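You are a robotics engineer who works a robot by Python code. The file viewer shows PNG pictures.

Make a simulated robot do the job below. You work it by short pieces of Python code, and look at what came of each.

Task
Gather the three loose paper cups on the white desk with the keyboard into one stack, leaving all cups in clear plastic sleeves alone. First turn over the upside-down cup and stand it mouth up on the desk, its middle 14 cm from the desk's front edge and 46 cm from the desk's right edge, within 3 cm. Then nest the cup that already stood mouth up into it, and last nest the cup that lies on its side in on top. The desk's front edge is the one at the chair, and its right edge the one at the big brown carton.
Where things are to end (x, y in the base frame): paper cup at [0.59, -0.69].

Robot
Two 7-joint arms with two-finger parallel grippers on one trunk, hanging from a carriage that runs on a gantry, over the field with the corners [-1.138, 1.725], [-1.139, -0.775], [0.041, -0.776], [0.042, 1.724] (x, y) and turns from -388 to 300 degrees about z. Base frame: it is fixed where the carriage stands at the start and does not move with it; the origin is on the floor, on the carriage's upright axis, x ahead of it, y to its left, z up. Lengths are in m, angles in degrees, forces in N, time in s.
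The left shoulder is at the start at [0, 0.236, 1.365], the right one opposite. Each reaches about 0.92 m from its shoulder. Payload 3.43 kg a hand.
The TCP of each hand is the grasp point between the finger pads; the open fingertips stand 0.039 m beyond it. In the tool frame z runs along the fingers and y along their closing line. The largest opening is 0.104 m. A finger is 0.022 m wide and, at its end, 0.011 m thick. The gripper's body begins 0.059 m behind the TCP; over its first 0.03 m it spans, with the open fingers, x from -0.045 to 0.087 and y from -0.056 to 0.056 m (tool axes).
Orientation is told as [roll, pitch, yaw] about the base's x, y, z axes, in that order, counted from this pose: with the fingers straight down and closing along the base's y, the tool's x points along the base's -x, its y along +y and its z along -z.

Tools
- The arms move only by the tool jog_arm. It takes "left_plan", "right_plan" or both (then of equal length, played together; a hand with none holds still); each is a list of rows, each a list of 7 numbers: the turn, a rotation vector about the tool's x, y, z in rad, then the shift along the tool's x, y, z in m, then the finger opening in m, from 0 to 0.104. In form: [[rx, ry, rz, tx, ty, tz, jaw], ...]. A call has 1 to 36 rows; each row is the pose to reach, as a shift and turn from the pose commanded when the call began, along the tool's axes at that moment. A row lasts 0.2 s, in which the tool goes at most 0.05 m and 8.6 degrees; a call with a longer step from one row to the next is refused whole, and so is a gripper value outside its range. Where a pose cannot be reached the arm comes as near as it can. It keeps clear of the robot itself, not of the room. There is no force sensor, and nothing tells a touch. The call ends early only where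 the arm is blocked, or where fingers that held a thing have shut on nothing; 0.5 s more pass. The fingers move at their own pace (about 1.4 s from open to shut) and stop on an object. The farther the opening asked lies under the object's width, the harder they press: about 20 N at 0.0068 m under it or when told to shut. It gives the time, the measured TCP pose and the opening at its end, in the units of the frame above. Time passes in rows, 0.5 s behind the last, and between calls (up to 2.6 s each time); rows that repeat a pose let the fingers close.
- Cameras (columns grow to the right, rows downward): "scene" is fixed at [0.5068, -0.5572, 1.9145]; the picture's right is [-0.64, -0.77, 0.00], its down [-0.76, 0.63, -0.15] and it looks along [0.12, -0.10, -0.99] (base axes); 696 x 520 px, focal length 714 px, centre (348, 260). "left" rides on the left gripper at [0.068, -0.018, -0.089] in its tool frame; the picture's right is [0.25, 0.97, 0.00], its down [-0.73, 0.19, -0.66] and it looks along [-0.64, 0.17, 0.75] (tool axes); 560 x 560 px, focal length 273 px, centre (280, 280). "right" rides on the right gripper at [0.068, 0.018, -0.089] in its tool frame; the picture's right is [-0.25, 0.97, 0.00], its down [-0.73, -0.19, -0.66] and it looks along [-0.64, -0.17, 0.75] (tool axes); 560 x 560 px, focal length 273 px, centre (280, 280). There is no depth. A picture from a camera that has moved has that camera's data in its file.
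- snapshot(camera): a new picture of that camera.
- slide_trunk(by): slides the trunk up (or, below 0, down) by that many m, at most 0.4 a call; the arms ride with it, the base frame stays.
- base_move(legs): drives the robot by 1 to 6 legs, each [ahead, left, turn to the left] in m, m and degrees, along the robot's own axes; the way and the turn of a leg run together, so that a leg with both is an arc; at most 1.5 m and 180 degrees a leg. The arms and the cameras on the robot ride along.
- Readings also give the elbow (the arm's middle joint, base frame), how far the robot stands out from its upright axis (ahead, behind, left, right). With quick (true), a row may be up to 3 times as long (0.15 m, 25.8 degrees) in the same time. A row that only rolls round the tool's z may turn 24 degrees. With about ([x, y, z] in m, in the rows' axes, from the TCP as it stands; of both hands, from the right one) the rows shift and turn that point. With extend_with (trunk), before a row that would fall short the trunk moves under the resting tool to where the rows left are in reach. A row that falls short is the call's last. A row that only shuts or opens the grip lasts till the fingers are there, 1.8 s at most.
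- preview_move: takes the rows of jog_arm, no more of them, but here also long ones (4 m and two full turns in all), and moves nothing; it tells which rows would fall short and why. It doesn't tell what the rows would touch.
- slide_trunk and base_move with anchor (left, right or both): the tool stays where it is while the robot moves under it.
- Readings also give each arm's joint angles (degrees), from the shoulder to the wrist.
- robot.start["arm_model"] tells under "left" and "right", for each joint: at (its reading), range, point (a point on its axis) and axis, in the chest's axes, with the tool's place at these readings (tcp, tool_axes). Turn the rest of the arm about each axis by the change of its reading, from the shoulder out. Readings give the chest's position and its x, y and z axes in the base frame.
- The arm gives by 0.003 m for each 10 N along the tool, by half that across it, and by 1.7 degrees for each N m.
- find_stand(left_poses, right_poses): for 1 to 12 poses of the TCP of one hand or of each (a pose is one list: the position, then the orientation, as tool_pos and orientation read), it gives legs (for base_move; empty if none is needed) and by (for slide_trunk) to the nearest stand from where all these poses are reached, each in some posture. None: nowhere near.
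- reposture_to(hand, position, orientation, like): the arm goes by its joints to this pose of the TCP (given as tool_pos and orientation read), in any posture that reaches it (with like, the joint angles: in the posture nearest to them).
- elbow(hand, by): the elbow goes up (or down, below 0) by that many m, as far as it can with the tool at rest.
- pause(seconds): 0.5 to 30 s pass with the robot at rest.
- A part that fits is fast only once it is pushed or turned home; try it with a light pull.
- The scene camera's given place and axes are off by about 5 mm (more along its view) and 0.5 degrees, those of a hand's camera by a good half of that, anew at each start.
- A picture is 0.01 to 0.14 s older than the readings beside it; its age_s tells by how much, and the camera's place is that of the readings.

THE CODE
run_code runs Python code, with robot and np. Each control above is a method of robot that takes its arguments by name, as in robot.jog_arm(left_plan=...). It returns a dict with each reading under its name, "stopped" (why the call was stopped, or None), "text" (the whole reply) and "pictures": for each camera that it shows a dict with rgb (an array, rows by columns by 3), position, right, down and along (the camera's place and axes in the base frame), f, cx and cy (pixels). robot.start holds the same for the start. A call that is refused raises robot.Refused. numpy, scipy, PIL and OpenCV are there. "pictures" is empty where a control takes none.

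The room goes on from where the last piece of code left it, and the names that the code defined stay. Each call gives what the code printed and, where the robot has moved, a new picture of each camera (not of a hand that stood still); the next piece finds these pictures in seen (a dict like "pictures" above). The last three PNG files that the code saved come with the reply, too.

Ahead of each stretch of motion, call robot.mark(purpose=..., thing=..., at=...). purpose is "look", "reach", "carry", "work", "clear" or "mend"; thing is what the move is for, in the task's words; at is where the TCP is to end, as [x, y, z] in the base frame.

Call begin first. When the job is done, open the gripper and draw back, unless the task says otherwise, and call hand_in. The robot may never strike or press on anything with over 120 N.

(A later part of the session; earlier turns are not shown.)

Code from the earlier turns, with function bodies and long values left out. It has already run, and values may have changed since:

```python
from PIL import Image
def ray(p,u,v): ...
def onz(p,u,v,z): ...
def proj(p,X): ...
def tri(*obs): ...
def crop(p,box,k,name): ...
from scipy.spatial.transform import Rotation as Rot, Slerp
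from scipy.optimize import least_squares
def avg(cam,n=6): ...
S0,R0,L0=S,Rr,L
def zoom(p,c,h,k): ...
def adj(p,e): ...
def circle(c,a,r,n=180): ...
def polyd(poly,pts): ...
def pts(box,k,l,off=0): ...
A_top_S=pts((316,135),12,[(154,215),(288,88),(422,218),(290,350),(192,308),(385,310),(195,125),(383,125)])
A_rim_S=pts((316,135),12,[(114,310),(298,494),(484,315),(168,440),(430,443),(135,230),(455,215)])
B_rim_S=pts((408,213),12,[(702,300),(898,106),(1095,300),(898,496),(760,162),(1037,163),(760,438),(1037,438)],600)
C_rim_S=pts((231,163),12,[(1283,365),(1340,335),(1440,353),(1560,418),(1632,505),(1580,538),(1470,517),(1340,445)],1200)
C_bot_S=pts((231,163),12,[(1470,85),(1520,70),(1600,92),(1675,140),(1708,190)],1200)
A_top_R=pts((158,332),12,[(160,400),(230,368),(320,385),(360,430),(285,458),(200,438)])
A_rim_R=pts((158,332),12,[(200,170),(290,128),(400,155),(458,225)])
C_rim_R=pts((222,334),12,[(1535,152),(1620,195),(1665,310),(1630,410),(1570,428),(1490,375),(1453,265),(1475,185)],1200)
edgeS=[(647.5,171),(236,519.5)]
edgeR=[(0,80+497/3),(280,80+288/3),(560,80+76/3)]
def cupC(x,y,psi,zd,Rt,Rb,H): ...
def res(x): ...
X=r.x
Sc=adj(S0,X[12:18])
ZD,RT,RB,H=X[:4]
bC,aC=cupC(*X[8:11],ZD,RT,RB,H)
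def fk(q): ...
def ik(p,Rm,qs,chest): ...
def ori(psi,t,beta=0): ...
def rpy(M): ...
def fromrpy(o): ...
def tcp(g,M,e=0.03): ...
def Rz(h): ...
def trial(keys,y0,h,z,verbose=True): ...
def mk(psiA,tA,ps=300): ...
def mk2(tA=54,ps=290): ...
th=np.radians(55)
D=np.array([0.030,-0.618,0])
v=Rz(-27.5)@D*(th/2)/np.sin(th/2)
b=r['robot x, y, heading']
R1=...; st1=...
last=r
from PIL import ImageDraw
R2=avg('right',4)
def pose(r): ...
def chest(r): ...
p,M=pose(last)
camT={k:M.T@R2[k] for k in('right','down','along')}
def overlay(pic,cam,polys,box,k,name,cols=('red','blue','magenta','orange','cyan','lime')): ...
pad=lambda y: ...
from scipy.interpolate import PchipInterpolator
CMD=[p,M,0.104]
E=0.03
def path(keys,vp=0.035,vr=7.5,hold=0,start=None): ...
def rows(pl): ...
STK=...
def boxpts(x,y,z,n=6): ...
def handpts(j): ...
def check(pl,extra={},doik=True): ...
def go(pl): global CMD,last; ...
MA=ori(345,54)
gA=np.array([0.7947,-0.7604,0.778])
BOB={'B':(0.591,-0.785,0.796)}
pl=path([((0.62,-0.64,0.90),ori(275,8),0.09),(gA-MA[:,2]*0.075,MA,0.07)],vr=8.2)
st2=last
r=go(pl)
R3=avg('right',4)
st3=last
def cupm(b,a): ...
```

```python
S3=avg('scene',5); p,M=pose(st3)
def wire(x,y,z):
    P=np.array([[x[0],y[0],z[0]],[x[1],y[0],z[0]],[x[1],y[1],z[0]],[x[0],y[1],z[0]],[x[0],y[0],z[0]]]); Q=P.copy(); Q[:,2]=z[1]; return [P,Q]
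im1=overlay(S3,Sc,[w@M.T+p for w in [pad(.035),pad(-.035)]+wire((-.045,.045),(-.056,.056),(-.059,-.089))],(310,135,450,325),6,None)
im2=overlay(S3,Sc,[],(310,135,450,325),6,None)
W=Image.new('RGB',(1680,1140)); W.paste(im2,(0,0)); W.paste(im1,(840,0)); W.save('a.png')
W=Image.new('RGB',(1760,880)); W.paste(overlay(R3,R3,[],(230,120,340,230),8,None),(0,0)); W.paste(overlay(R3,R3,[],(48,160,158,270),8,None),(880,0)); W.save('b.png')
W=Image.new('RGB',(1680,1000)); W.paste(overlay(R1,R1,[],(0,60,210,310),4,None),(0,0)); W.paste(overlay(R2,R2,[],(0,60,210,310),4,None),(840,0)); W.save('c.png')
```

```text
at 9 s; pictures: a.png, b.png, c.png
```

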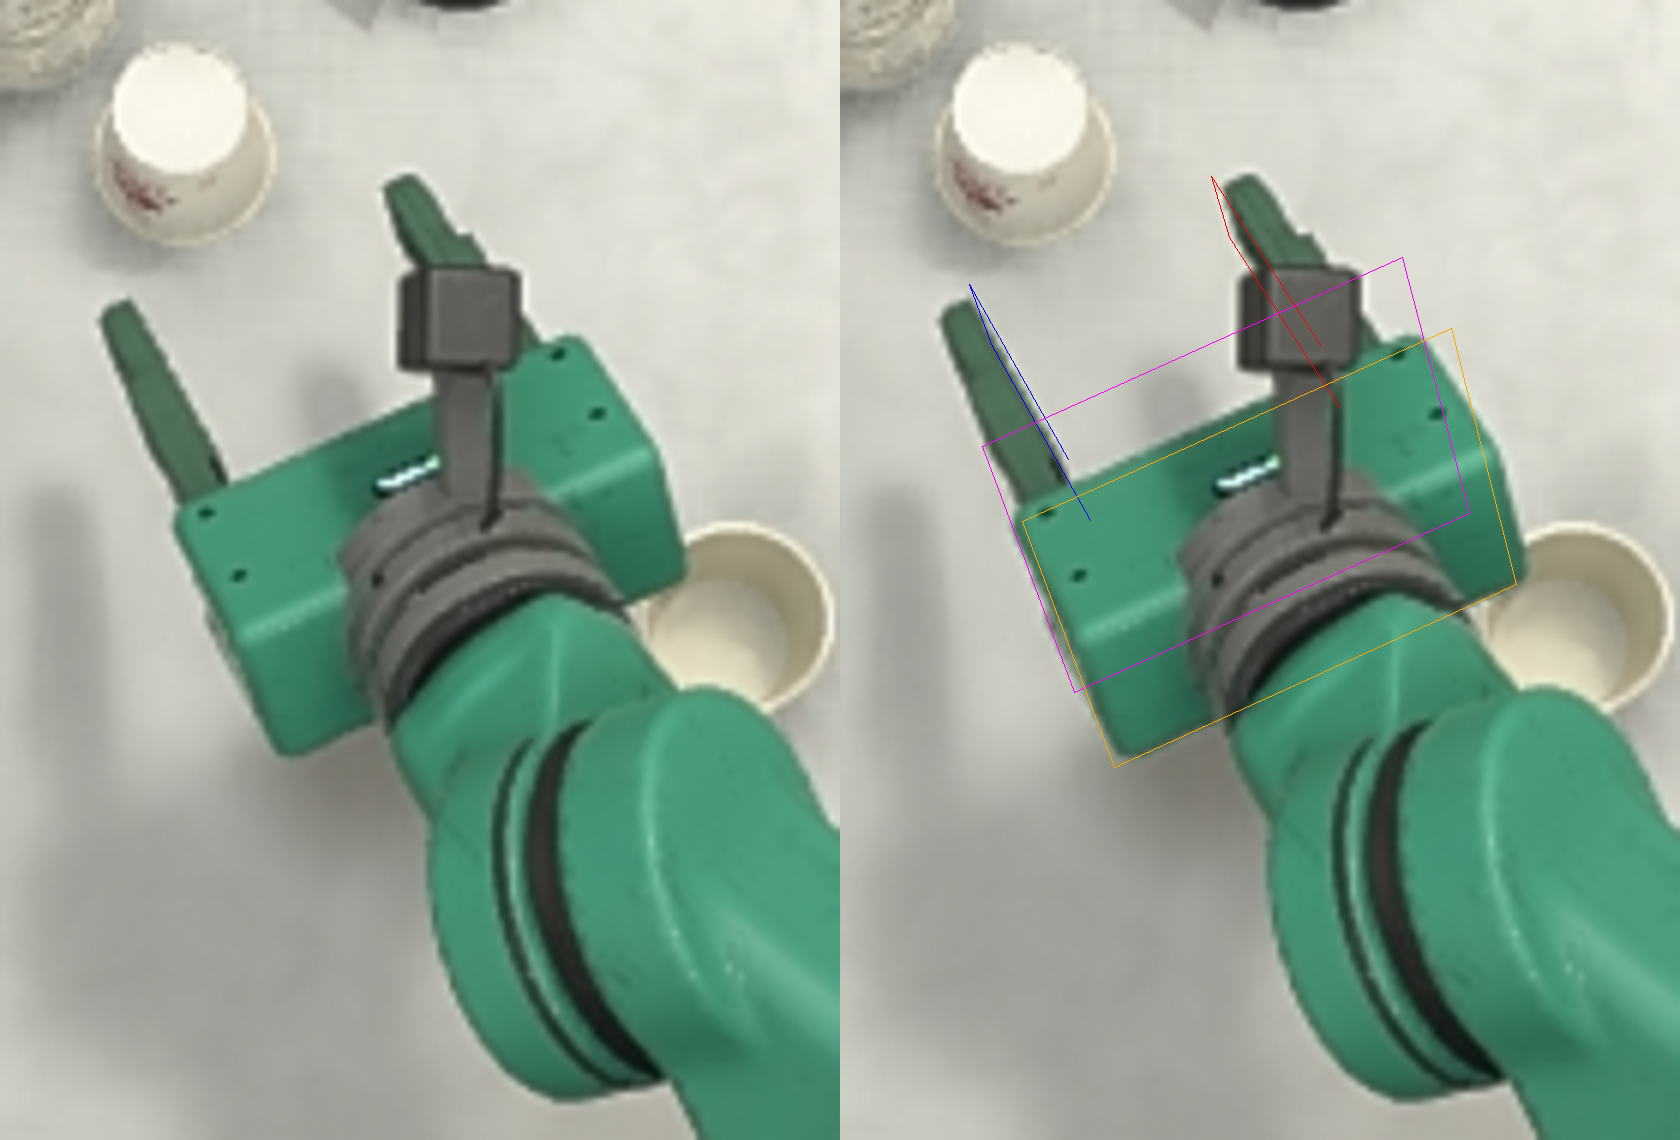

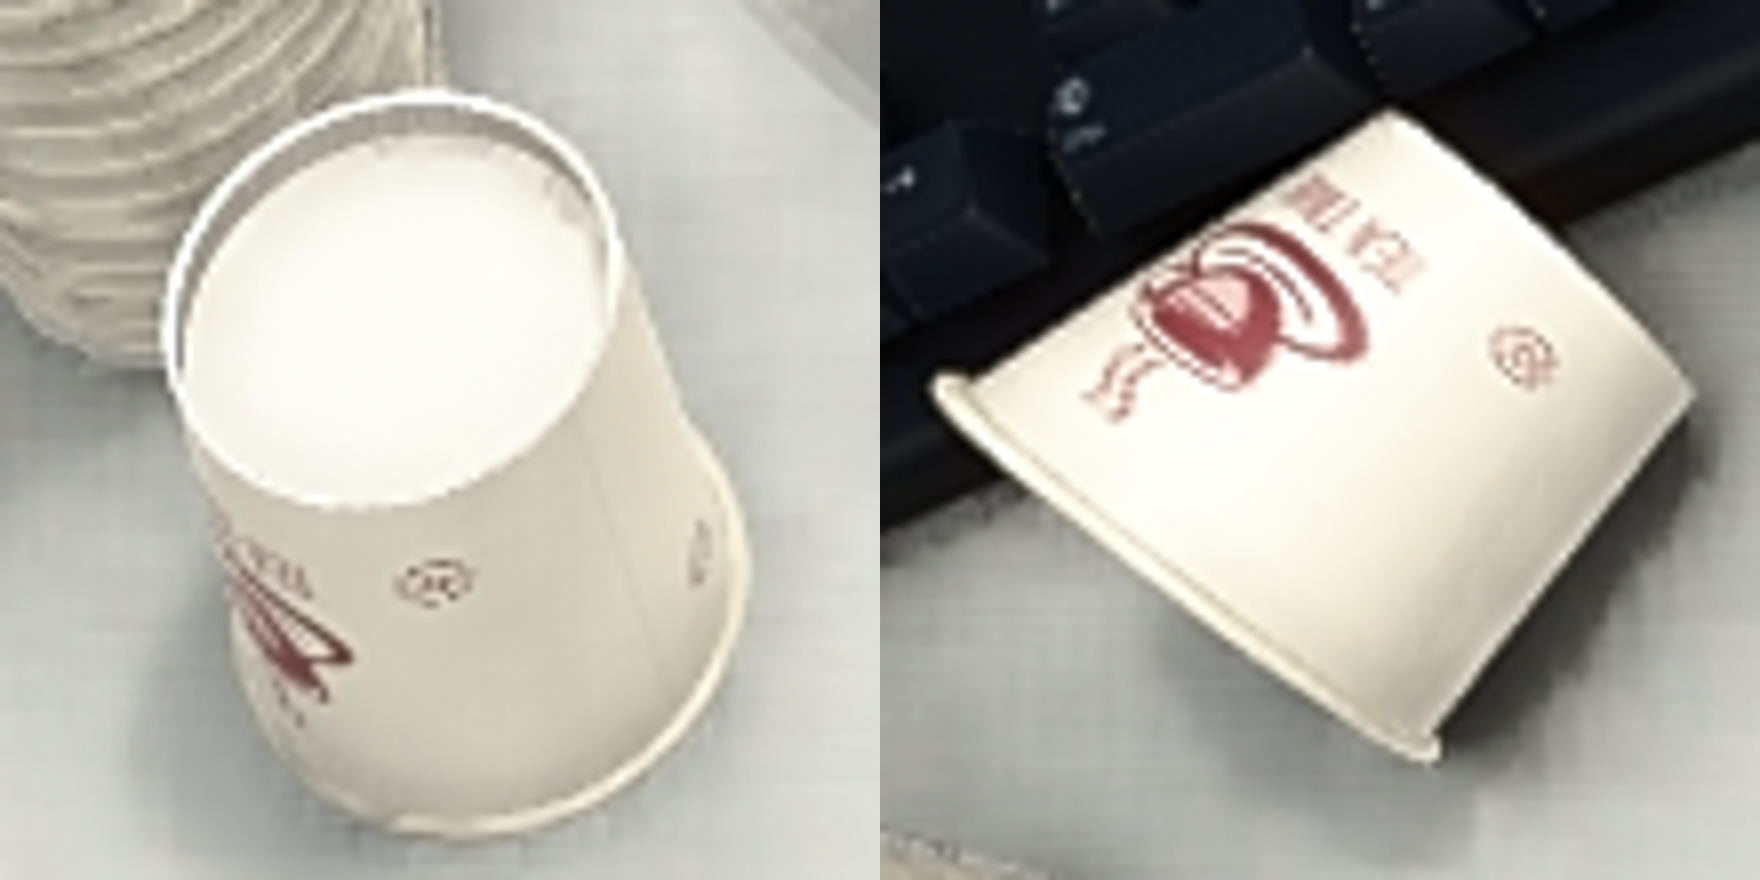

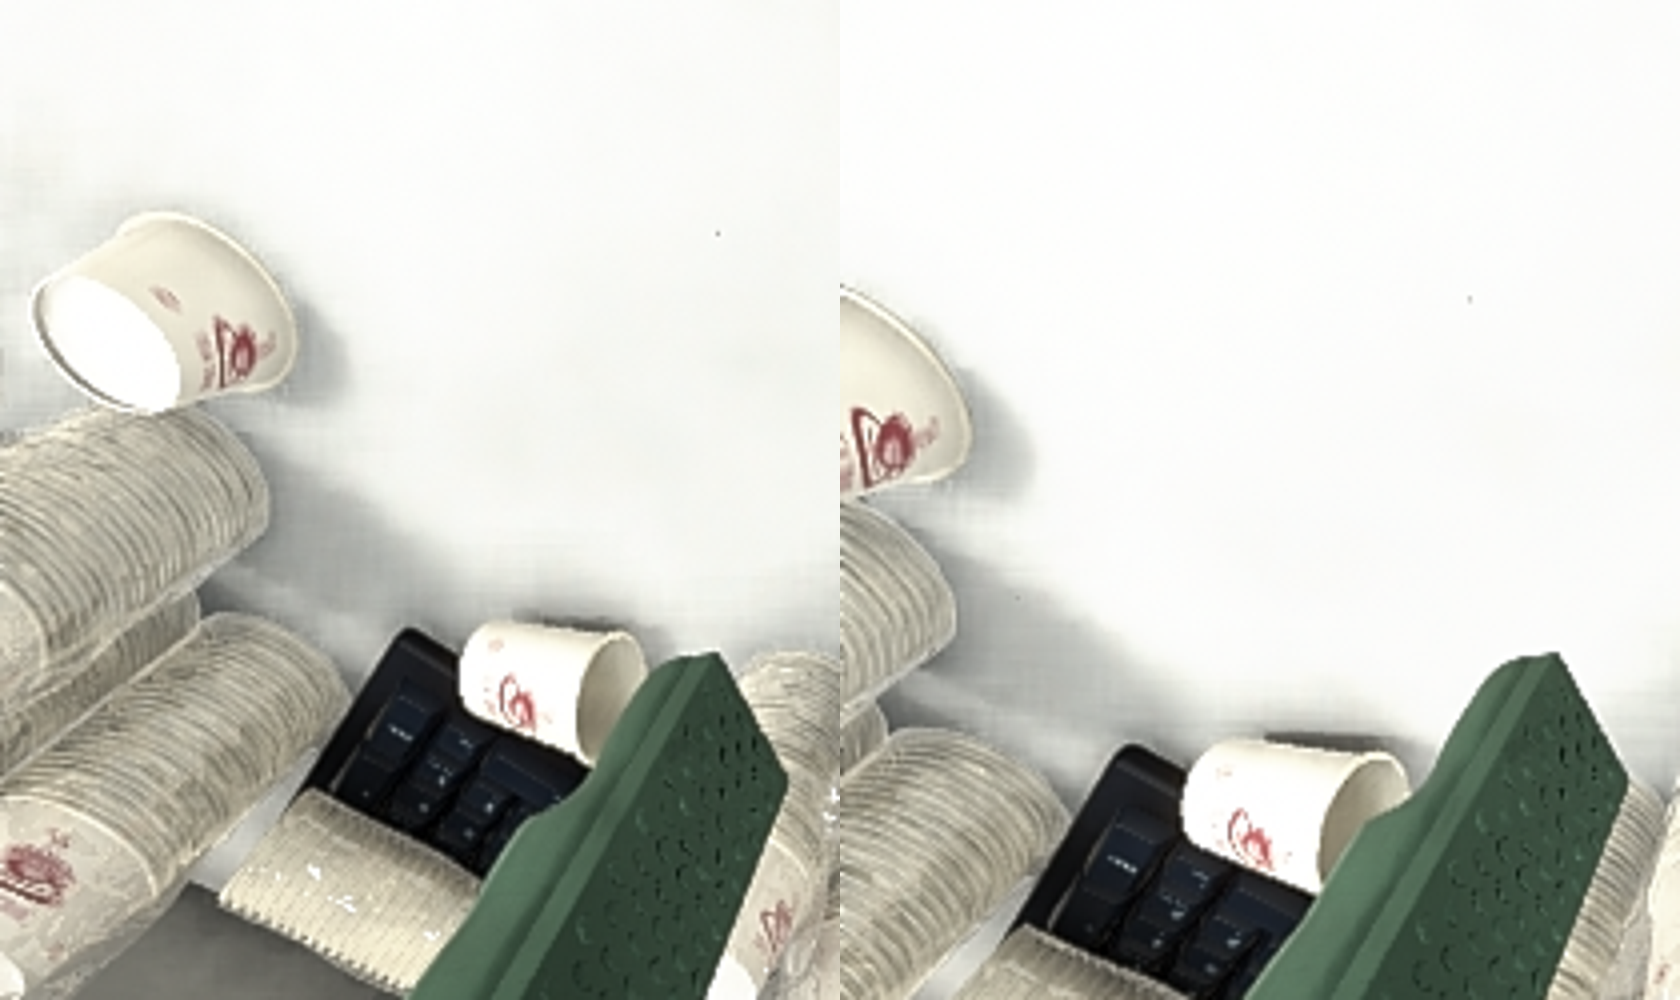

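```python
CT=dict(position=np.array([0.068,0.018,-0.089]),f=273.4,cx=280.,cy=280.)
Bm=np.mean([np.stack([pose(s_)[1].T@P_[k] for k in('right','down','along')],1) for s_,P_ in[(robot.start,R0),(st1,R1),(st2,R2),(st3,R3)]],0)
U,_,Vt=np.linalg.svd(Bm); Bm=U@Vt
for i,k in enumerate(('right','down','along')): CT[k]=Bm[:,i]
print([pose(s_)[1].T@(P_['position']-pose(s_)[0]) for s_,P_ in[(robot.start,R0),(st1,R1),(st2,R2),(st3,R3)]])
def toolof(pic):
    M=np.stack([pic[k] for k in('right','down','along')],1)@Bm.T
    return pic['position']-M@CT['position'],M
def hcam(pic,e,d=np.zeros(6)):
    p,M=toolof(pic); c=adj(CT,e); q=dict(pic)
    for k in('right','down','along'): q[k]=M@c[k]
    q['position']=p+M@c['position']; return adj(q,d)
A_top_3=pts((230,120),8,[(163,340),(195,220),(300,118),(430,89),(550,130),(618,230),(600,370),(510,465),(370,507),(240,475),(185,415)])
A_rim_3=pts((230,120),8,[(230,660),(270,765),(360,825),(470,840),(600,800),(700,710),(752,580),(735,490)])
C_rim_3=pts((48,160),8,[(935,380),(1440,755)],880); C_bot_3=pts((48,160),8,[(1387,110),(1697,393),(1550,228)],880)
A_top_1=pts((0,60),4,[(30,305),(55,275),(110,285),(165,335),(182,385),(150,413),(90,395),(45,350)])
A_rim_1=pts((0,60),4,[(120,228),(160,210),(220,230),(275,285),(298,340),(280,383)])
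C_rim_1=pts((0,60),4,[(620,630),(645,660),(585,665),(571,720),(585,762)]); C_bot_1=pts((0,60),4,[(490,622),(466,645),(458,685),(467,710)])
C_rim_2=pts((0,60),4,[(1378,750),(1408,780),(1335,785),(1312,850),(1318,890)],840); C_bot_2=pts((0,60),4,[(1225,741),(1195,765),(1181,810),(1190,840)],840)
tips104=pts((80,150),4,[(397,292),(468,420),(1243,88),(1241,250)]); tips70=pts((0,0),3,[(622,665),(671,768),(1068,555),(1073,672)])
tipsS=pts((310,135),6,[(130,299),(384,184)])
def res2(x):
    zd,Rt,Rb,H,ax,ay,bx,by,cx,cy,psi,xe=x[:12]; s_=adj(S0,x[12:18]); e=x[18:24]; gap,tz=x[24:26]
    D=x[26:50].reshape(4,6); c0,c1,c2,c3=[hcam(P,e,d) for P,d in zip((R0,R1,R2,R3),D)]; Z=[0,0,1]
    b,a=cupC(cx,cy,psi,zd,Rt,Rb,H); o=[]
    At=([ax,ay,zd+H],Z,Rb);Ar=([ax,ay,zd+.001],Z,Rt);Cr=(b+a*(H-.001),a,Rt);Cb=(b,a,Rb)
    for cam,P,c in [(s_,A_top_S,At),(s_,A_rim_S,Ar),(s_,B_rim_S,([bx,by,zd+H-.001],Z,Rt)),(s_,C_rim_S,Cr),(s_,C_bot_S,Cb),(c0,A_top_R,At),(c0,A_rim_R,Ar),(c0,C_rim_R,Cr),
        (c3,A_top_3,At),(c3,A_rim_3,Ar),(c3,C_rim_3,Cr),(c3,C_bot_3,Cb),(c1,A_top_1,At),(c1,A_rim_1,Ar),(c1,C_rim_1,Cr),(c1,C_bot_1,Cb),(c2,C_rim_2,Cr),(c2,C_bot_2,Cb)]:
        o+=list((polyd(proj(cam,circle(*c)),P)-0.25)/0.4)
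    for u,v in edgeS: o.append((onz(s_,u,v,zd)[0]-xe)/0.001)
    for u,v in edgeR: o.append((onz(c0,u,v,zd)[0]-xe)/0.0015)
    o.append((xe-0.45)/0.003); o.append((onz(s_,647.5,171,zd)[1]+1.15)/0.003)
    ct=adj(CT,e)
    for j,T in((.104,tips104),(.07,tips70)):
        h=j/2+gap; o+=list(((proj(ct,[[.011,-h,tz],[-.011,-h,tz],[.011,h,tz],[-.011,h,tz]])-T)/0.8).ravel())
    p,M=toolof(R3); h=.035+gap
    o+=list(((proj(s_,np.array([[.011,-h,tz],[.011,h,tz]])@M.T+p+D[3,3:])-tipsS)/0.5).ravel())
    o+=list(x[12:15]/0.006)+list(x[15:18]/np.array([.004,.004,.008]))+list(x[18:21]/0.004)+list(x[21:24]/0.0025)+[gap/0.002,(tz-.039)/0.0007]+list((D/np.array([.001]*3+[.0006]*3)).ravel())
    return np.array(o)
r=least_squares(res2,np.r_[X[:18],np.zeros(6),0,.039,np.zeros(24)],x_scale=0.01,loss='soft_l1'); X2=r.x; print(X2[:26],r.cost,len(r.fun)); print(np.sqrt(np.diag(np.linalg.inv(r.jac.T@r.jac)))[:26]); print(r.fun.round(1))
Sc=adj(S0,X2[12:18]); EH=X2[18:24]; ZD,RT,RB,H=X2[:4]; bC,aC=cupC(*X2[8:11],ZD,RT,RB,H); print(bC,aC,np.degrees(X2[10]),onz(Sc,647.5,171,ZD))
```

```text
[array([ 0.0659,  0.0184, -0.0885]), array([ 0.0691,  0.0183, -0.088 ]), array([ 0.0684,  0.0186, -0.089 ]), array([ 0.0685,  0.0175, -0.0919])]
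[ 0.7506  0.0258  0.0182  0.047   0.7923 -0.7597  0.5905 -0.7843  0.851
 -0.6426  2.0776  0.4505  0.0027 -0.0036  0.0009  0.0067  0.0054  0.0019
  0.0038 -0.001  -0.0063 -0.0008 -0.0022  0.0022  0.0015  0.0385] 76.95003385986338 175
[0.0022 0.0002 0.0001 0.0003 0.0013 0.0007 0.0011 0.0009 0.0014 0.0007
 0.0083 0.0012 0.0044 0.0052 0.0017 0.0061 0.005  0.0039 0.0024 0.0019
 0.0021 0.0009 0.0005 0.0015 0.0006 0.0008]
[ 0.3 -0.7 -1.9 -0.2 -0.1 -1.  -0.1 -1.4 -0.5 -0.5 -0.1 -0.9 -0.  -0.2
  0.3 -0.2  0.1 -0.2  0.2 -0.3  0.2  0.2 -0.5 -0.7 -0.   1.3  0.5 -0.7
  0.4  1.5  1.   0.3  1.3  1.4  0.6 -1.3 -1.  -1.2 -0.5 -0.3 -3.4 -3.4
 -1.6  0.1 -0.2 -0.4 -0.4 -0.6  0.2  0.4 -0.3 -0.6 -0.1  0.2 -0.3 -0.3
  0.9  0.2 -0.5  0.5  1.9  1.2 -0.4 -0.  -0.4  0.8  3.2  1.7  0.  -1.5
 -1.8  0.5  0.3  2.4  0.5 -0.2  1.1  0.9 -0.6  0.1  0.9  0.3  0.7 -0.6
 -0.4 -0.8  0.3 -0.6 -1.6 -3.  -1.7 -0.6  0.4  0.6 -0.9 -0.1 -0.6 -0.7
  0.5  1.   0.9  1.2  0.2 -0.3  0.2 -0.6 -0.4  0.3  0.5  0.2  0.3 -0.7
 -1.2  0.6  1.1  0.2  1.3 -1.6  2.  -0.4  3.5  1.8  2.1  1.6  4.8  1.3
 -5.4  1.2 -5.1 -2.3 -2.8 -0.5 -0.4 -1.5 -3.4 -1.8 -2.5  0.5 -0.6  0.2
  1.7  1.3  0.2  0.9 -0.2 -1.6 -0.3 -0.9  0.9  0.7 -0.7 -0.9  0.4 -0.7
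 -1.3 -1.3  0.   0.3 -0.2  0.3  0.4  0.5  0.5  0.2 -0.3  0.2  0.5  0.5
  0.2 -0.6 -0.3 -0.2 -0.2 -0.4 -1. ]
[ 0.851  -0.6426  0.7686] [-0.4792  0.8632  0.159 ] 119.03765582211679 [ 0.4508 -1.1461  0.7506]
at 9 s; pictures: none, as the robot has not moved
```

```python
def settool(pic,st,cmd=None):
    M=np.stack([pic[k] for k in('right','down','along')],1)@Bm.T; p=pic['position']-M@CT['position']
    ps=[p,pose(st)[0]];Ms=[M,pose(st)[1]];w=[1,3]
    if cmd is not None: ps.append(cmd[0]);Ms.append(cmd[1]);w.append(3)
    pic['tool']=(np.average(ps,0,w),Rot.from_matrix(Ms).mean(w).as_matrix())
    print(p-pic['tool'][0],np.degrees(Rot.from_matrix(M@pic['tool'][1].T).as_rotvec()))
def toolof(pic): return pic['tool']
settool(R0,robot.start);settool(R1,st1);settool(R2,st2);settool(R3,st3,CMD)
r=least_squares(res2,X2,x_scale=0.01,loss='soft_l1'); X2=r.x; print(X2[:26],r.cost,len(r.fun)); print(r.fun[:105].round(1)); print(r.fun[105:137].round(1))
ct=adj(CT,X2[18:24])
for j,T in((.104,tips104),(.07,tips70)):
    print(j,[onz(ct,u,v,0.039) for u,v in T]); print('  nominal',[onz(CT,u,v,0.039) for u,v in T])
Sc=adj(S0,X2[12:18]); EH=X2[18:24]; ZD,RT,RB,H=X2[:4]; bC,aC=cupC(*X2[8:11],ZD,RT,RB,H); print(bC,aC,np.degrees(X2[10]),onz(Sc,647.5,171,ZD))
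```

```text
[ 0.0017  0.0002 -0.0003] [-0.0358 -0.0653 -0.047 ]
[-0.0008 -0.0006 -0.0008] [-0.1035  0.0204  0.1027]
[-0.0006  0.     -0.    ] [-0.0081  0.0282  0.019 ]
[-0.0015  0.001   0.0014] [ 0.0455 -0.0374 -0.0718]
[ 0.7484  0.026   0.0184  0.0473  0.7941 -0.7607  0.5911 -0.7853  0.8532
 -0.6429  2.0758  0.4503  0.0035 -0.0045  0.0007  0.006   0.0048  0.0063
  0.0025 -0.0008 -0.0062 -0.0005 -0.0022  0.0017  0.0016  0.0385] 72.9862517497585 175
[ 0.2 -0.8 -1.9 -0.1 -0.1 -1.  -0.2 -1.4 -0.5 -0.6 -0.2 -0.9 -0.1 -0.2
  0.2 -0.3  0.1 -0.2  0.2 -0.4  0.2  0.1 -0.5 -0.8 -0.1  1.3  0.6 -0.6
  0.3  1.5  1.   0.2  1.3  1.4  0.5 -1.3 -0.9 -1.  -0.4 -0.3 -3.6 -3.6
 -1.5  0.2 -0.1 -0.5 -0.3 -0.5  0.2  0.3 -0.4 -0.5  0.1  0.4 -0.2 -0.2
  1.   0.3 -0.4  0.4  1.7  1.1 -0.4 -0.  -0.3  0.7  3.1  1.5 -0.1 -1.6
 -1.8  0.6  0.4  1.9  0.8 -0.4  1.4  0.8 -0.6  0.4  1.1  0.4  0.7 -0.7
 -0.5 -0.9  0.2 -0.5 -1.3 -2.8 -1.5 -0.5 -0.1  0.6 -1.1  0.  -0.2 -1.1
  0.3  1.1  1.2  1.1  0.3 -0.3  0.3]
[-0.5 -0.5  0.2  0.5  0.3  0.3 -0.4 -1.2  0.4  0.8  0.1  0.4 -1.5  2.2
 -0.4  3.6  1.6  2.3  1.4  4.7  1.3 -5.2  1.1 -5.1 -2.3 -2.7 -0.5 -0.5
 -1.4 -3.2 -1.8 -2.4]
0.104 [array([ 0.0115, -0.0528,  0.039 ]), array([-0.0095, -0.0529,  0.039 ]), array([0.0117, 0.0532, 0.039 ]), array([-0.009 ,  0.0532,  0.039 ])]
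  nominal [array([ 0.0119, -0.0514,  0.039 ]), array([-0.0093, -0.0516,  0.039 ]), array([0.0114, 0.056 , 0.039 ]), array([-0.0097,  0.0558,  0.039 ])]
0.07 [array([ 0.0087, -0.0383,  0.039 ]), array([-0.0139, -0.0384,  0.039 ]), array([0.0095, 0.0375, 0.039 ]), array([-0.0116,  0.0369,  0.039 ])]
  nominal [array([ 0.009 , -0.0368,  0.039 ]), array([-0.0139, -0.037 ,  0.039 ]), array([0.0092, 0.04  , 0.039 ]), array([-0.0122,  0.0393,  0.039 ])]
[ 0.8532 -0.6429  0.7665] [-0.4777  0.864   0.1592] 118.93597191005438 [ 0.4507 -1.1489  0.7484]
at 9 s; pictures: none, as the robot has not moved
```

```python
W=Image.new('RGB',(1800,1000))
W.paste(overlay(R2,R2,[],(100,210,205,410),5,None).crop((0,0,525,1000)),(0,0)); W.paste(overlay(R3,R3,[],(130,210,235,410),5,None),(525,0)); W.save('a.png')
W=Image.new('RGB',(1800,1000))
W.paste(overlay(R2,R2,[],(380,155,560,355),5,None),(0,0)); W.paste(overlay(R3,R3,[],(345,155,525,355),5,None),(900,0)); W.save('b.png')
```

```text
at 9 s; pictures: a.png, b.png
```

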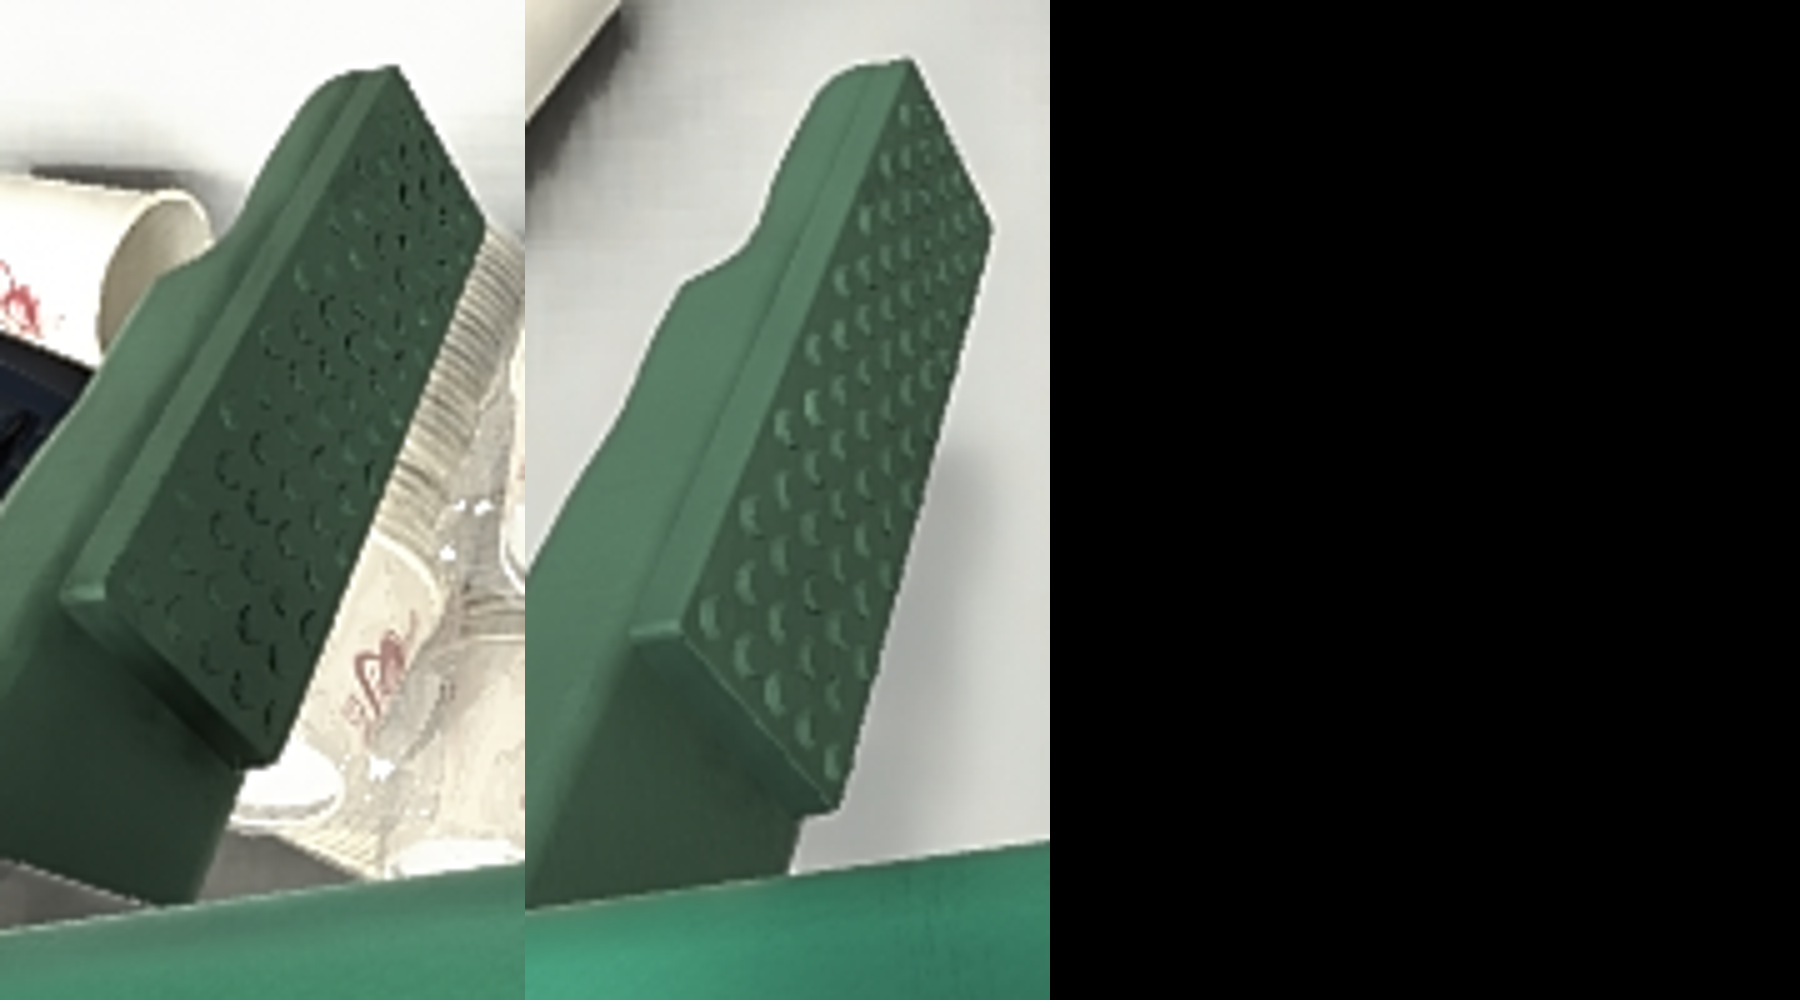

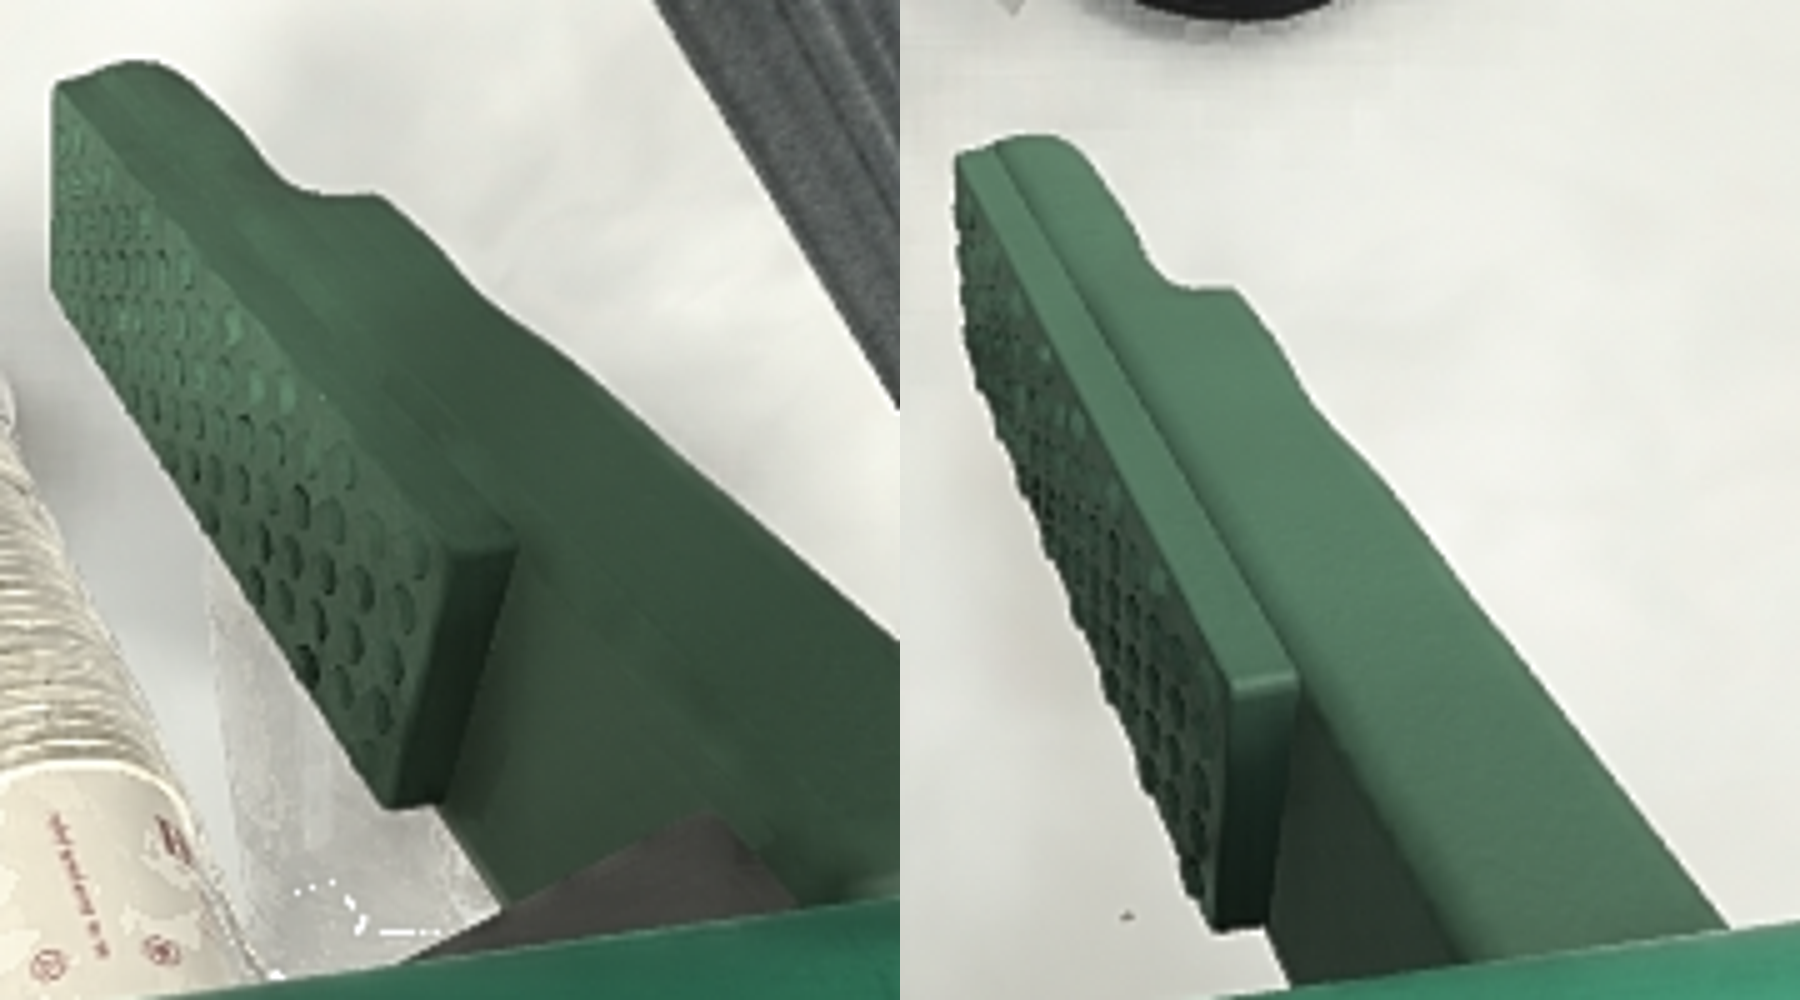

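```python
c104=np.r_[pts((100,210),5,[(398,63),(488,222),(103,598),(277,765)]),pts((380,155),5,[(53,80),(50,292),(445,558),(388,812)])]
c70=np.r_[pts((130,210),5,[(912,55),(995,228),(680,635),(838,812)],525),pts((345,155),5,[(957,153),(963,350),(1230,690),(1213,935)],900)]
def corners(j,gap,tz,ln,w):
    h=j/2+gap; return np.array([[w,-h,tz],[-w,-h,tz],[w,-h,tz-ln],[-w,-h,tz-ln],[w,h,tz],[-w,h,tz],[w,h,tz-ln],[-w,h,tz-ln]])
def rf(x):
    ct=adj(CT,x[:6]); gap,t1,t2,ln,w=x[6:]
    return np.r_[((proj(ct,corners(.104,gap,t1,ln,w))-c104)/.5).ravel(),((proj(ct,corners(.07,gap,t2,ln,w))-c70)/.5).ravel(),x[:3]/.004,x[3:6]/.0025,(t1-.039)/.0005]
r=least_squares(rf,np.r_[np.zeros(6),0,.039,.035,.065,.011],x_scale=.01); print(r.x,r.fun.round(1)); FP=r.x
def res3(x):
    o=res2(x[:50]); o=np.delete(o,np.s_[117:137])
    o2=rf(np.r_[x[18:24],x[24],x[25],x[50:53]])[:32]
    p,M=toolof(R3); h=.035+x[24]
    o3=((proj(adj(S0,x[12:18]),np.array([[.011,-h,x[50]],[.011,h,x[50]]])@M.T+p+x[47:50])-tipsS)/0.5).ravel()
    return np.r_[o,o2,o3]
n=len(res2(X2)); print(n-38-20,n-38)
r=least_squares(res3,np.r_[X2,FP[8:]],x_scale=0.01,loss='soft_l1'); X3=r.x; print(X3[:26],X3[50:],r.cost); print(r.fun[-36:].round(1)); print(np.sqrt(np.diag(np.linalg.inv(r.jac.T@r.jac)))[:12])
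Sc=adj(S0,X3[12:18]); EH=X3[18:24]; ZD,RT,RB,H=X3[:4]; bC,aC=cupC(*X3[8:11],ZD,RT,RB,H); print(bC,aC,np.degrees(X3[10]),onz(Sc,647.5,171,ZD))
```

```text
[ 0.0017 -0.0026 -0.0013 -0.001  -0.0022  0.0004  0.0013  0.039   0.0329
  0.0703  0.0106] [ 0.4  0.4  0.3  0.7  0.4 -0.6  0.3  1.2 -0.7  0.6 -0.1 -2.1  1.7 -0.6
 -1.3  0.3 -0.   0.7 -0.6 -1.2 -0.6 -1.2 -0.2 -0.1 -1.9  0.   2.   1.5
  0.3  1.3 -0.5 -0.8  0.4 -0.6 -0.3 -0.4 -0.9  0.2 -0. ]
117 137
[ 0.7499  0.0258  0.0182  0.0471  0.7926 -0.7601  0.5904 -0.7846  0.8519
 -0.643   2.0724  0.4504  0.0049 -0.0068  0.0001  0.0032  0.0029  0.0027
  0.0008 -0.0011 -0.0032 -0.0014 -0.0025  0.0009  0.0011  0.0391] [0.033  0.0701 0.0106] 52.761754907552756
[ 0.4  0.2  0.1  0.6  0.1 -1.  -0.1  1.1 -0.7  1.  -0.1 -1.8  2.5 -0.7
 -0.9  0.4  0.3  0.6 -0.4 -1.2 -0.3 -1.4 -0.1  0.  -2.   0.4  1.8  1.9
  0.7  1.4 -0.3 -0.5  0.1 -1.2 -1.  -0.2]
[0.0013 0.0001 0.0001 0.0003 0.0009 0.0006 0.0008 0.0008 0.0011 0.0005
 0.0081 0.0011]
[ 0.8519 -0.643   0.7679] [-0.4746  0.8656  0.1598] 118.73821742589107 [ 0.4504 -1.1459  0.7499]
at 9 s; pictures: none, as the robot has not moved
```

```python
E=0.0165
def tcp(g,M,e=None): return np.array(g)-M[:,2]*(E if e is None else e)
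def tipz(j): return float(np.interp(j,[0.03,0.07,0.104],[0.026,0.033,0.039]))
def handpts(j):
    h=j/2; t=tipz(j)
    return {'tip':np.r_[boxpts((-.011,.011),(h,h+.011),(t-.02,t),3),boxpts((-.011,.011),(-h,-h-.011),(t-.02,t),3)],
    'fing':np.r_[boxpts((-.011,.011),(h,h+.018),(-.065,t-.02),5),boxpts((-.011,.011),(-h,-h-.018),(-.065,t-.02),5)],
    'body':boxpts((-.045,.032),(-.058,.058),(-.105,-.059),7),'wrist':boxpts((-.05,.05),(-.05,.05),(-.27,-.125),7),'cam':boxpts((.04,.092),(-.003,.042),(-.12,-.075))}
gA=np.array([0.7926,-0.7601,0.7755])
pl=path([(gA,MA,0.061)],vp=0.022); pl+=[(pl[-1][0],MA,0.042)]
check(pl,BOB)
robot.mark(purpose="reach",thing="upside-down paper cup",at=[float(x) for x in tcp(gA,MA)])
r=go(pl)
def look(n=3):
    P=avg('right',n); settool(P,last,CMD); return P,hcam(P,EH)
R4,c4=look(); p,M=R4['tool']
overlay(R4,c4,cupm([.7926,-.7601,ZD+H],[0,0,-1]),(160,130,440,390),5,'a.png');
```

```text
7 rows; lowest (np.float64(0.7578), 'tip', 5) {'t1': (0.015, 'tip', 5), 'B': (0.032, 'wrist', 6)}
ik err 0.0 min [ 44. -32.  30.  72. 137.  42.  25.] max [ 48. -17.  36.  87. 139.  51.  27.] elbow x 0.181
{'stopped': None, 'clock': 11.5, 'right_tool_pos': [0.7788, -0.7561, 0.7855], 'right_orientation': [0.0, 54.0, 165.0], 'right_width': 0.0448, 'right_joint angles': [47.8, -17.5, 31.0, 70.9, 138.6, 42.2, 27.6], 'right_elbow': [0.2436, -0.7519, 0.9848], "right joints allow a turn about the tool's z of": [140.0, -230.0], 'chest position': [0.0253, -0.6191, 1.2876]}
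["right joints allow a turn about the tool's z of: [140.0, -230.0]"]
err [-0.0009  0.0005  0.0003] 0.0
[0.     0.0006 0.0004] [-0.0545 -0.0708 -0.1276]
at 12 s; pictures: scene, right, a.png
```

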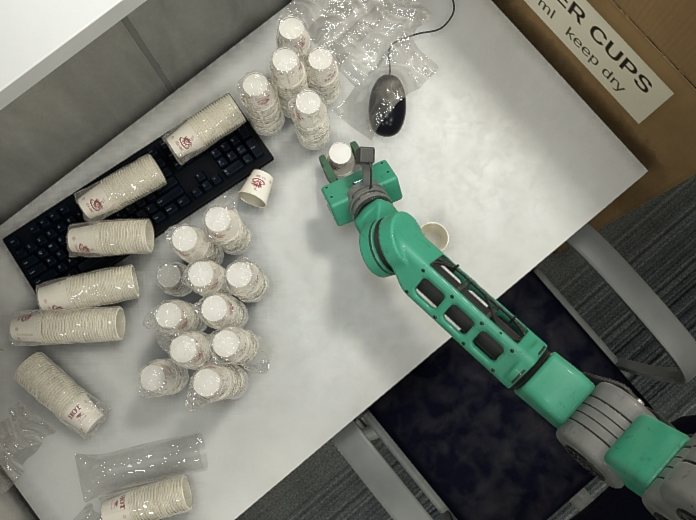

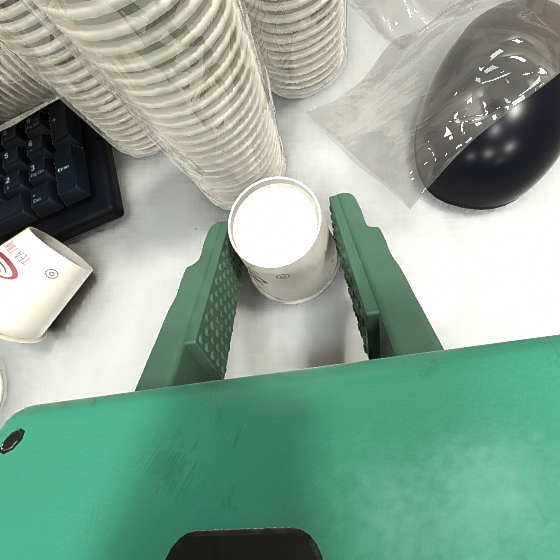

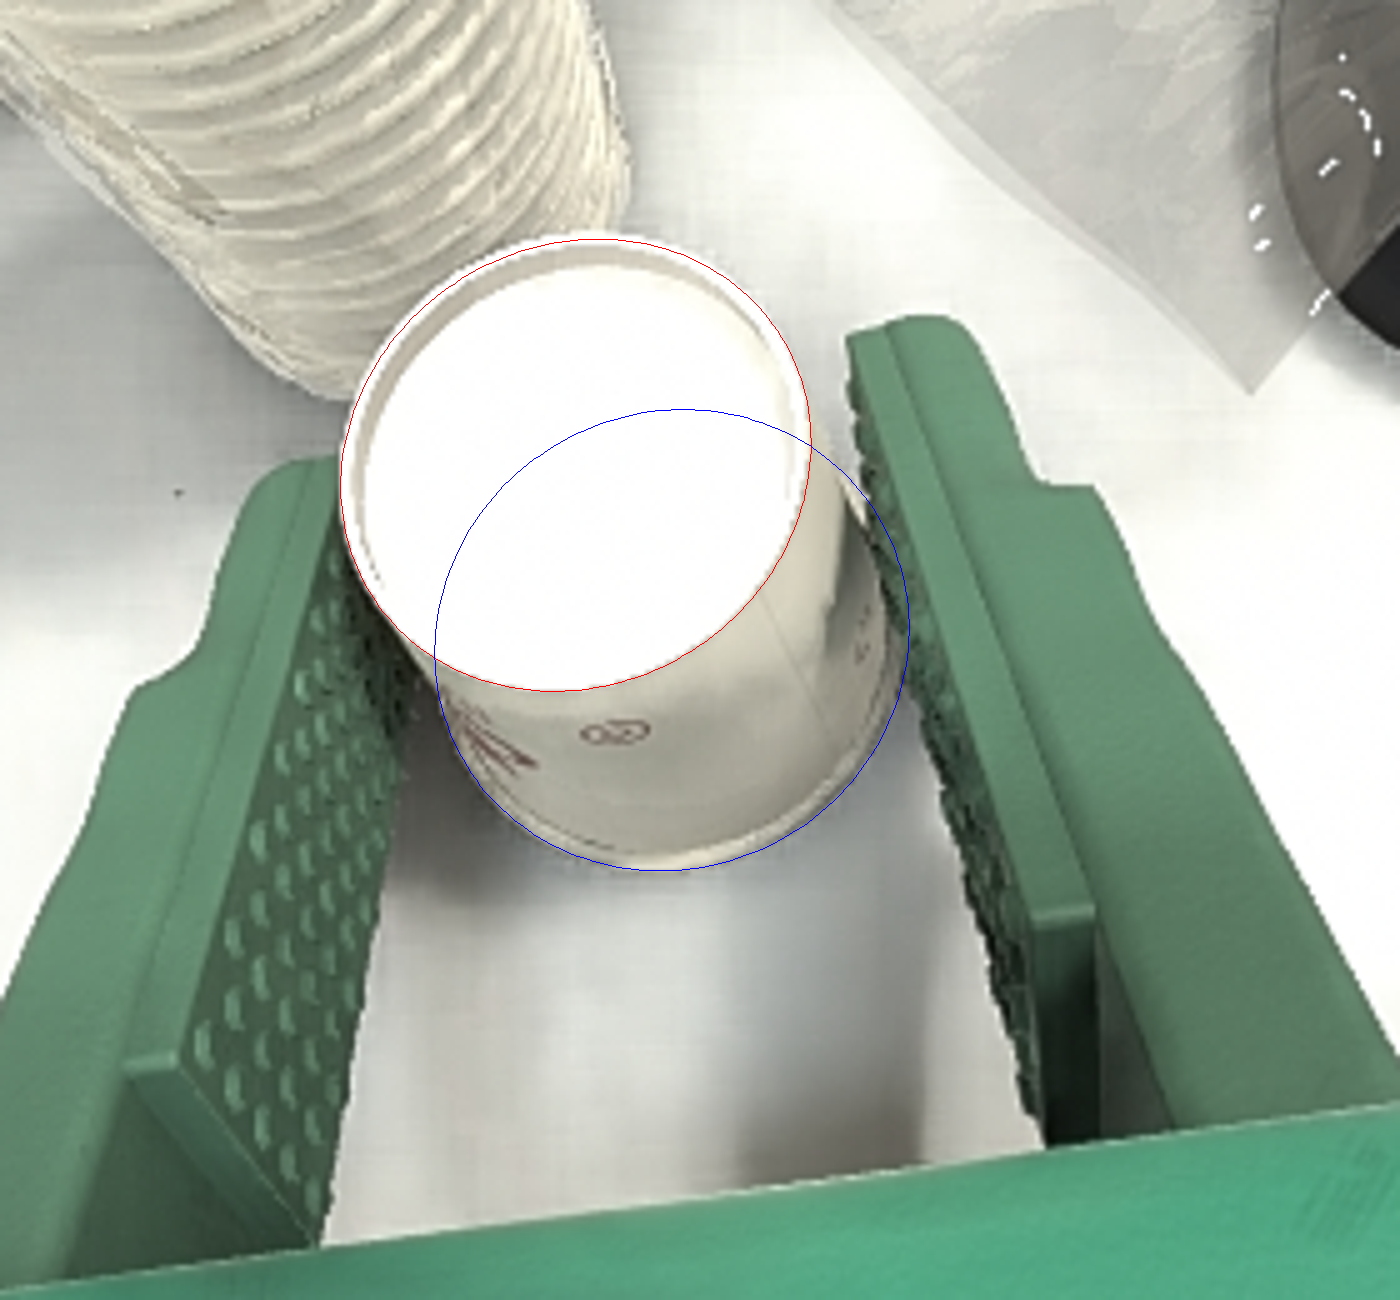

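```python
c45=pts((160,130),5,[(845,336),(1033,920),(178,1068),(322,1250)])
ct=adj(CT,EH)
r=least_squares(lambda x:(proj(ct,corners(.0448,x[1],x[0],.0701,.0106))[[4,6,2,3]]-c45).ravel(),[.028,.001]); print(r.x,r.fun)
t45=r.x[0]
co=np.polyfit([.0448,.07,.104],[t45,.033,.039],2)
def tipz(j): return float(np.polyval(co,j))
print([round(tipz(j),4) for j in(.04,.05,.06,.065)])
AL=np.degrees(np.arctan2(RT-RB,H-.001)); sg=ZD+H-gA[2]; print(AL,sg)
PS=295; ML=ori(PS,54-90-AL); aT=MA.T@np.array([0,0,-1.]); aL=ML@aT
gL=np.array([0.672,-0.725,ZD+RB*np.cos(np.radians(AL))+sg*aL[2]+0.0005]); print(aL,gL)
OB=dict(BOB,m1=(0.795,-0.865,0.79),m2=(0.83,-0.895,0.79))
def mid(M1,M2,u): return Slerp([0,1],Rot.from_matrix([M1,M2]))(u).as_matrix()
pl=path([(gA+[-0.012,0.003,0.022],mid(MA,ML,0.04),0.042,0.5),((0.72,-0.735,0.81),mid(MA,ML,0.5),0.042),(gL+[0,0,0.018],mid(MA,ML,0.96),0.042),(gL,ML,0.042,0.3)],vr=8)
check(pl,OB)
def cuplow(pl,bT,aT):
    P=np.vstack(cupm(bT,aT)); return np.array([(P@M.T+p)[:,2].min()-ZD for p,M,j in pl])
bT=np.array([0,0,E])-aT*sg; print(cuplow(pl,bT,aT))
print(robot.preview_move(right_plan=rows(pl))['text'])
```

```text
[0.0285 0.0012] [ 0.1019 -0.5359 -0.4725  0.9865 -0.2914 -0.9222 -0.5475  0.0722]
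[0.0276, 0.0294, 0.0312, 0.0321]
9.390061053149825 0.02148456088149031
[-0.417   0.8942  0.1632] [ 0.672  -0.725   0.7719]
17 rows; lowest (np.float64(0.756), 'tip', 16) {'t1': (0.021, 'tip', 0), 'B': (0.031, 'fing', 16), 'm1': (0.026, 'cam', 16)}
ik err 0.0 min [ 48. -21.  27.  40. 141.  45.   1.] max [ 67.  14.  43.  76. 163. 141.  25.] elbow x 0.236
[0.0095 0.0212 0.0221 0.0228 0.0233 0.0237 0.0241 0.0244 0.0246 0.0241
 0.0231 0.0217 0.02   0.0181 0.0148 0.0057 0.0005]
every row is in reach
at 12 s; pictures: scene
```

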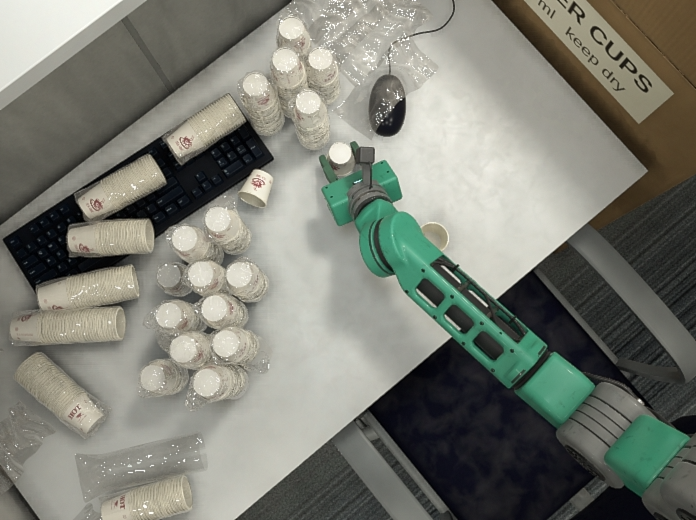

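```python
robot.mark(purpose="work",thing="upside-down paper cup",at=[float(x) for x in pl[-1][0]])
r=go(pl)
R5,c5=look(); p,M=R5['tool']
overlay(R5,c5,cupm(p+M@bT,M@aT),(160,130,440,390),4,'a.png');
```

```text
{'stopped': None, 'clock': 15.4, 'right_tool_pos': [0.6761, -0.7339, 0.7836], 'right_orientation': [0.2, -45.2, 115.2], 'right_width': 0.0424, 'right_joint angles': [67.0, 11.6, 33.5, 34.8, 163.8, 137.6, 2.7], 'right_elbow': [0.387, -0.7918, 1.0391], "right joints allow a turn about the tool's z of": [170.0, -170.0], 'chest position': [0.0255, -0.6205, 1.2855]}
["right joints allow a turn about the tool's z of: [170.0, -170.0]"]
err [-0.0009  0.0017  0.0001] 0.42
[-0.     -0.0002  0.0011] [-0.2168  0.1118  0.1234]
at 15 s; pictures: scene, right, a.png
```

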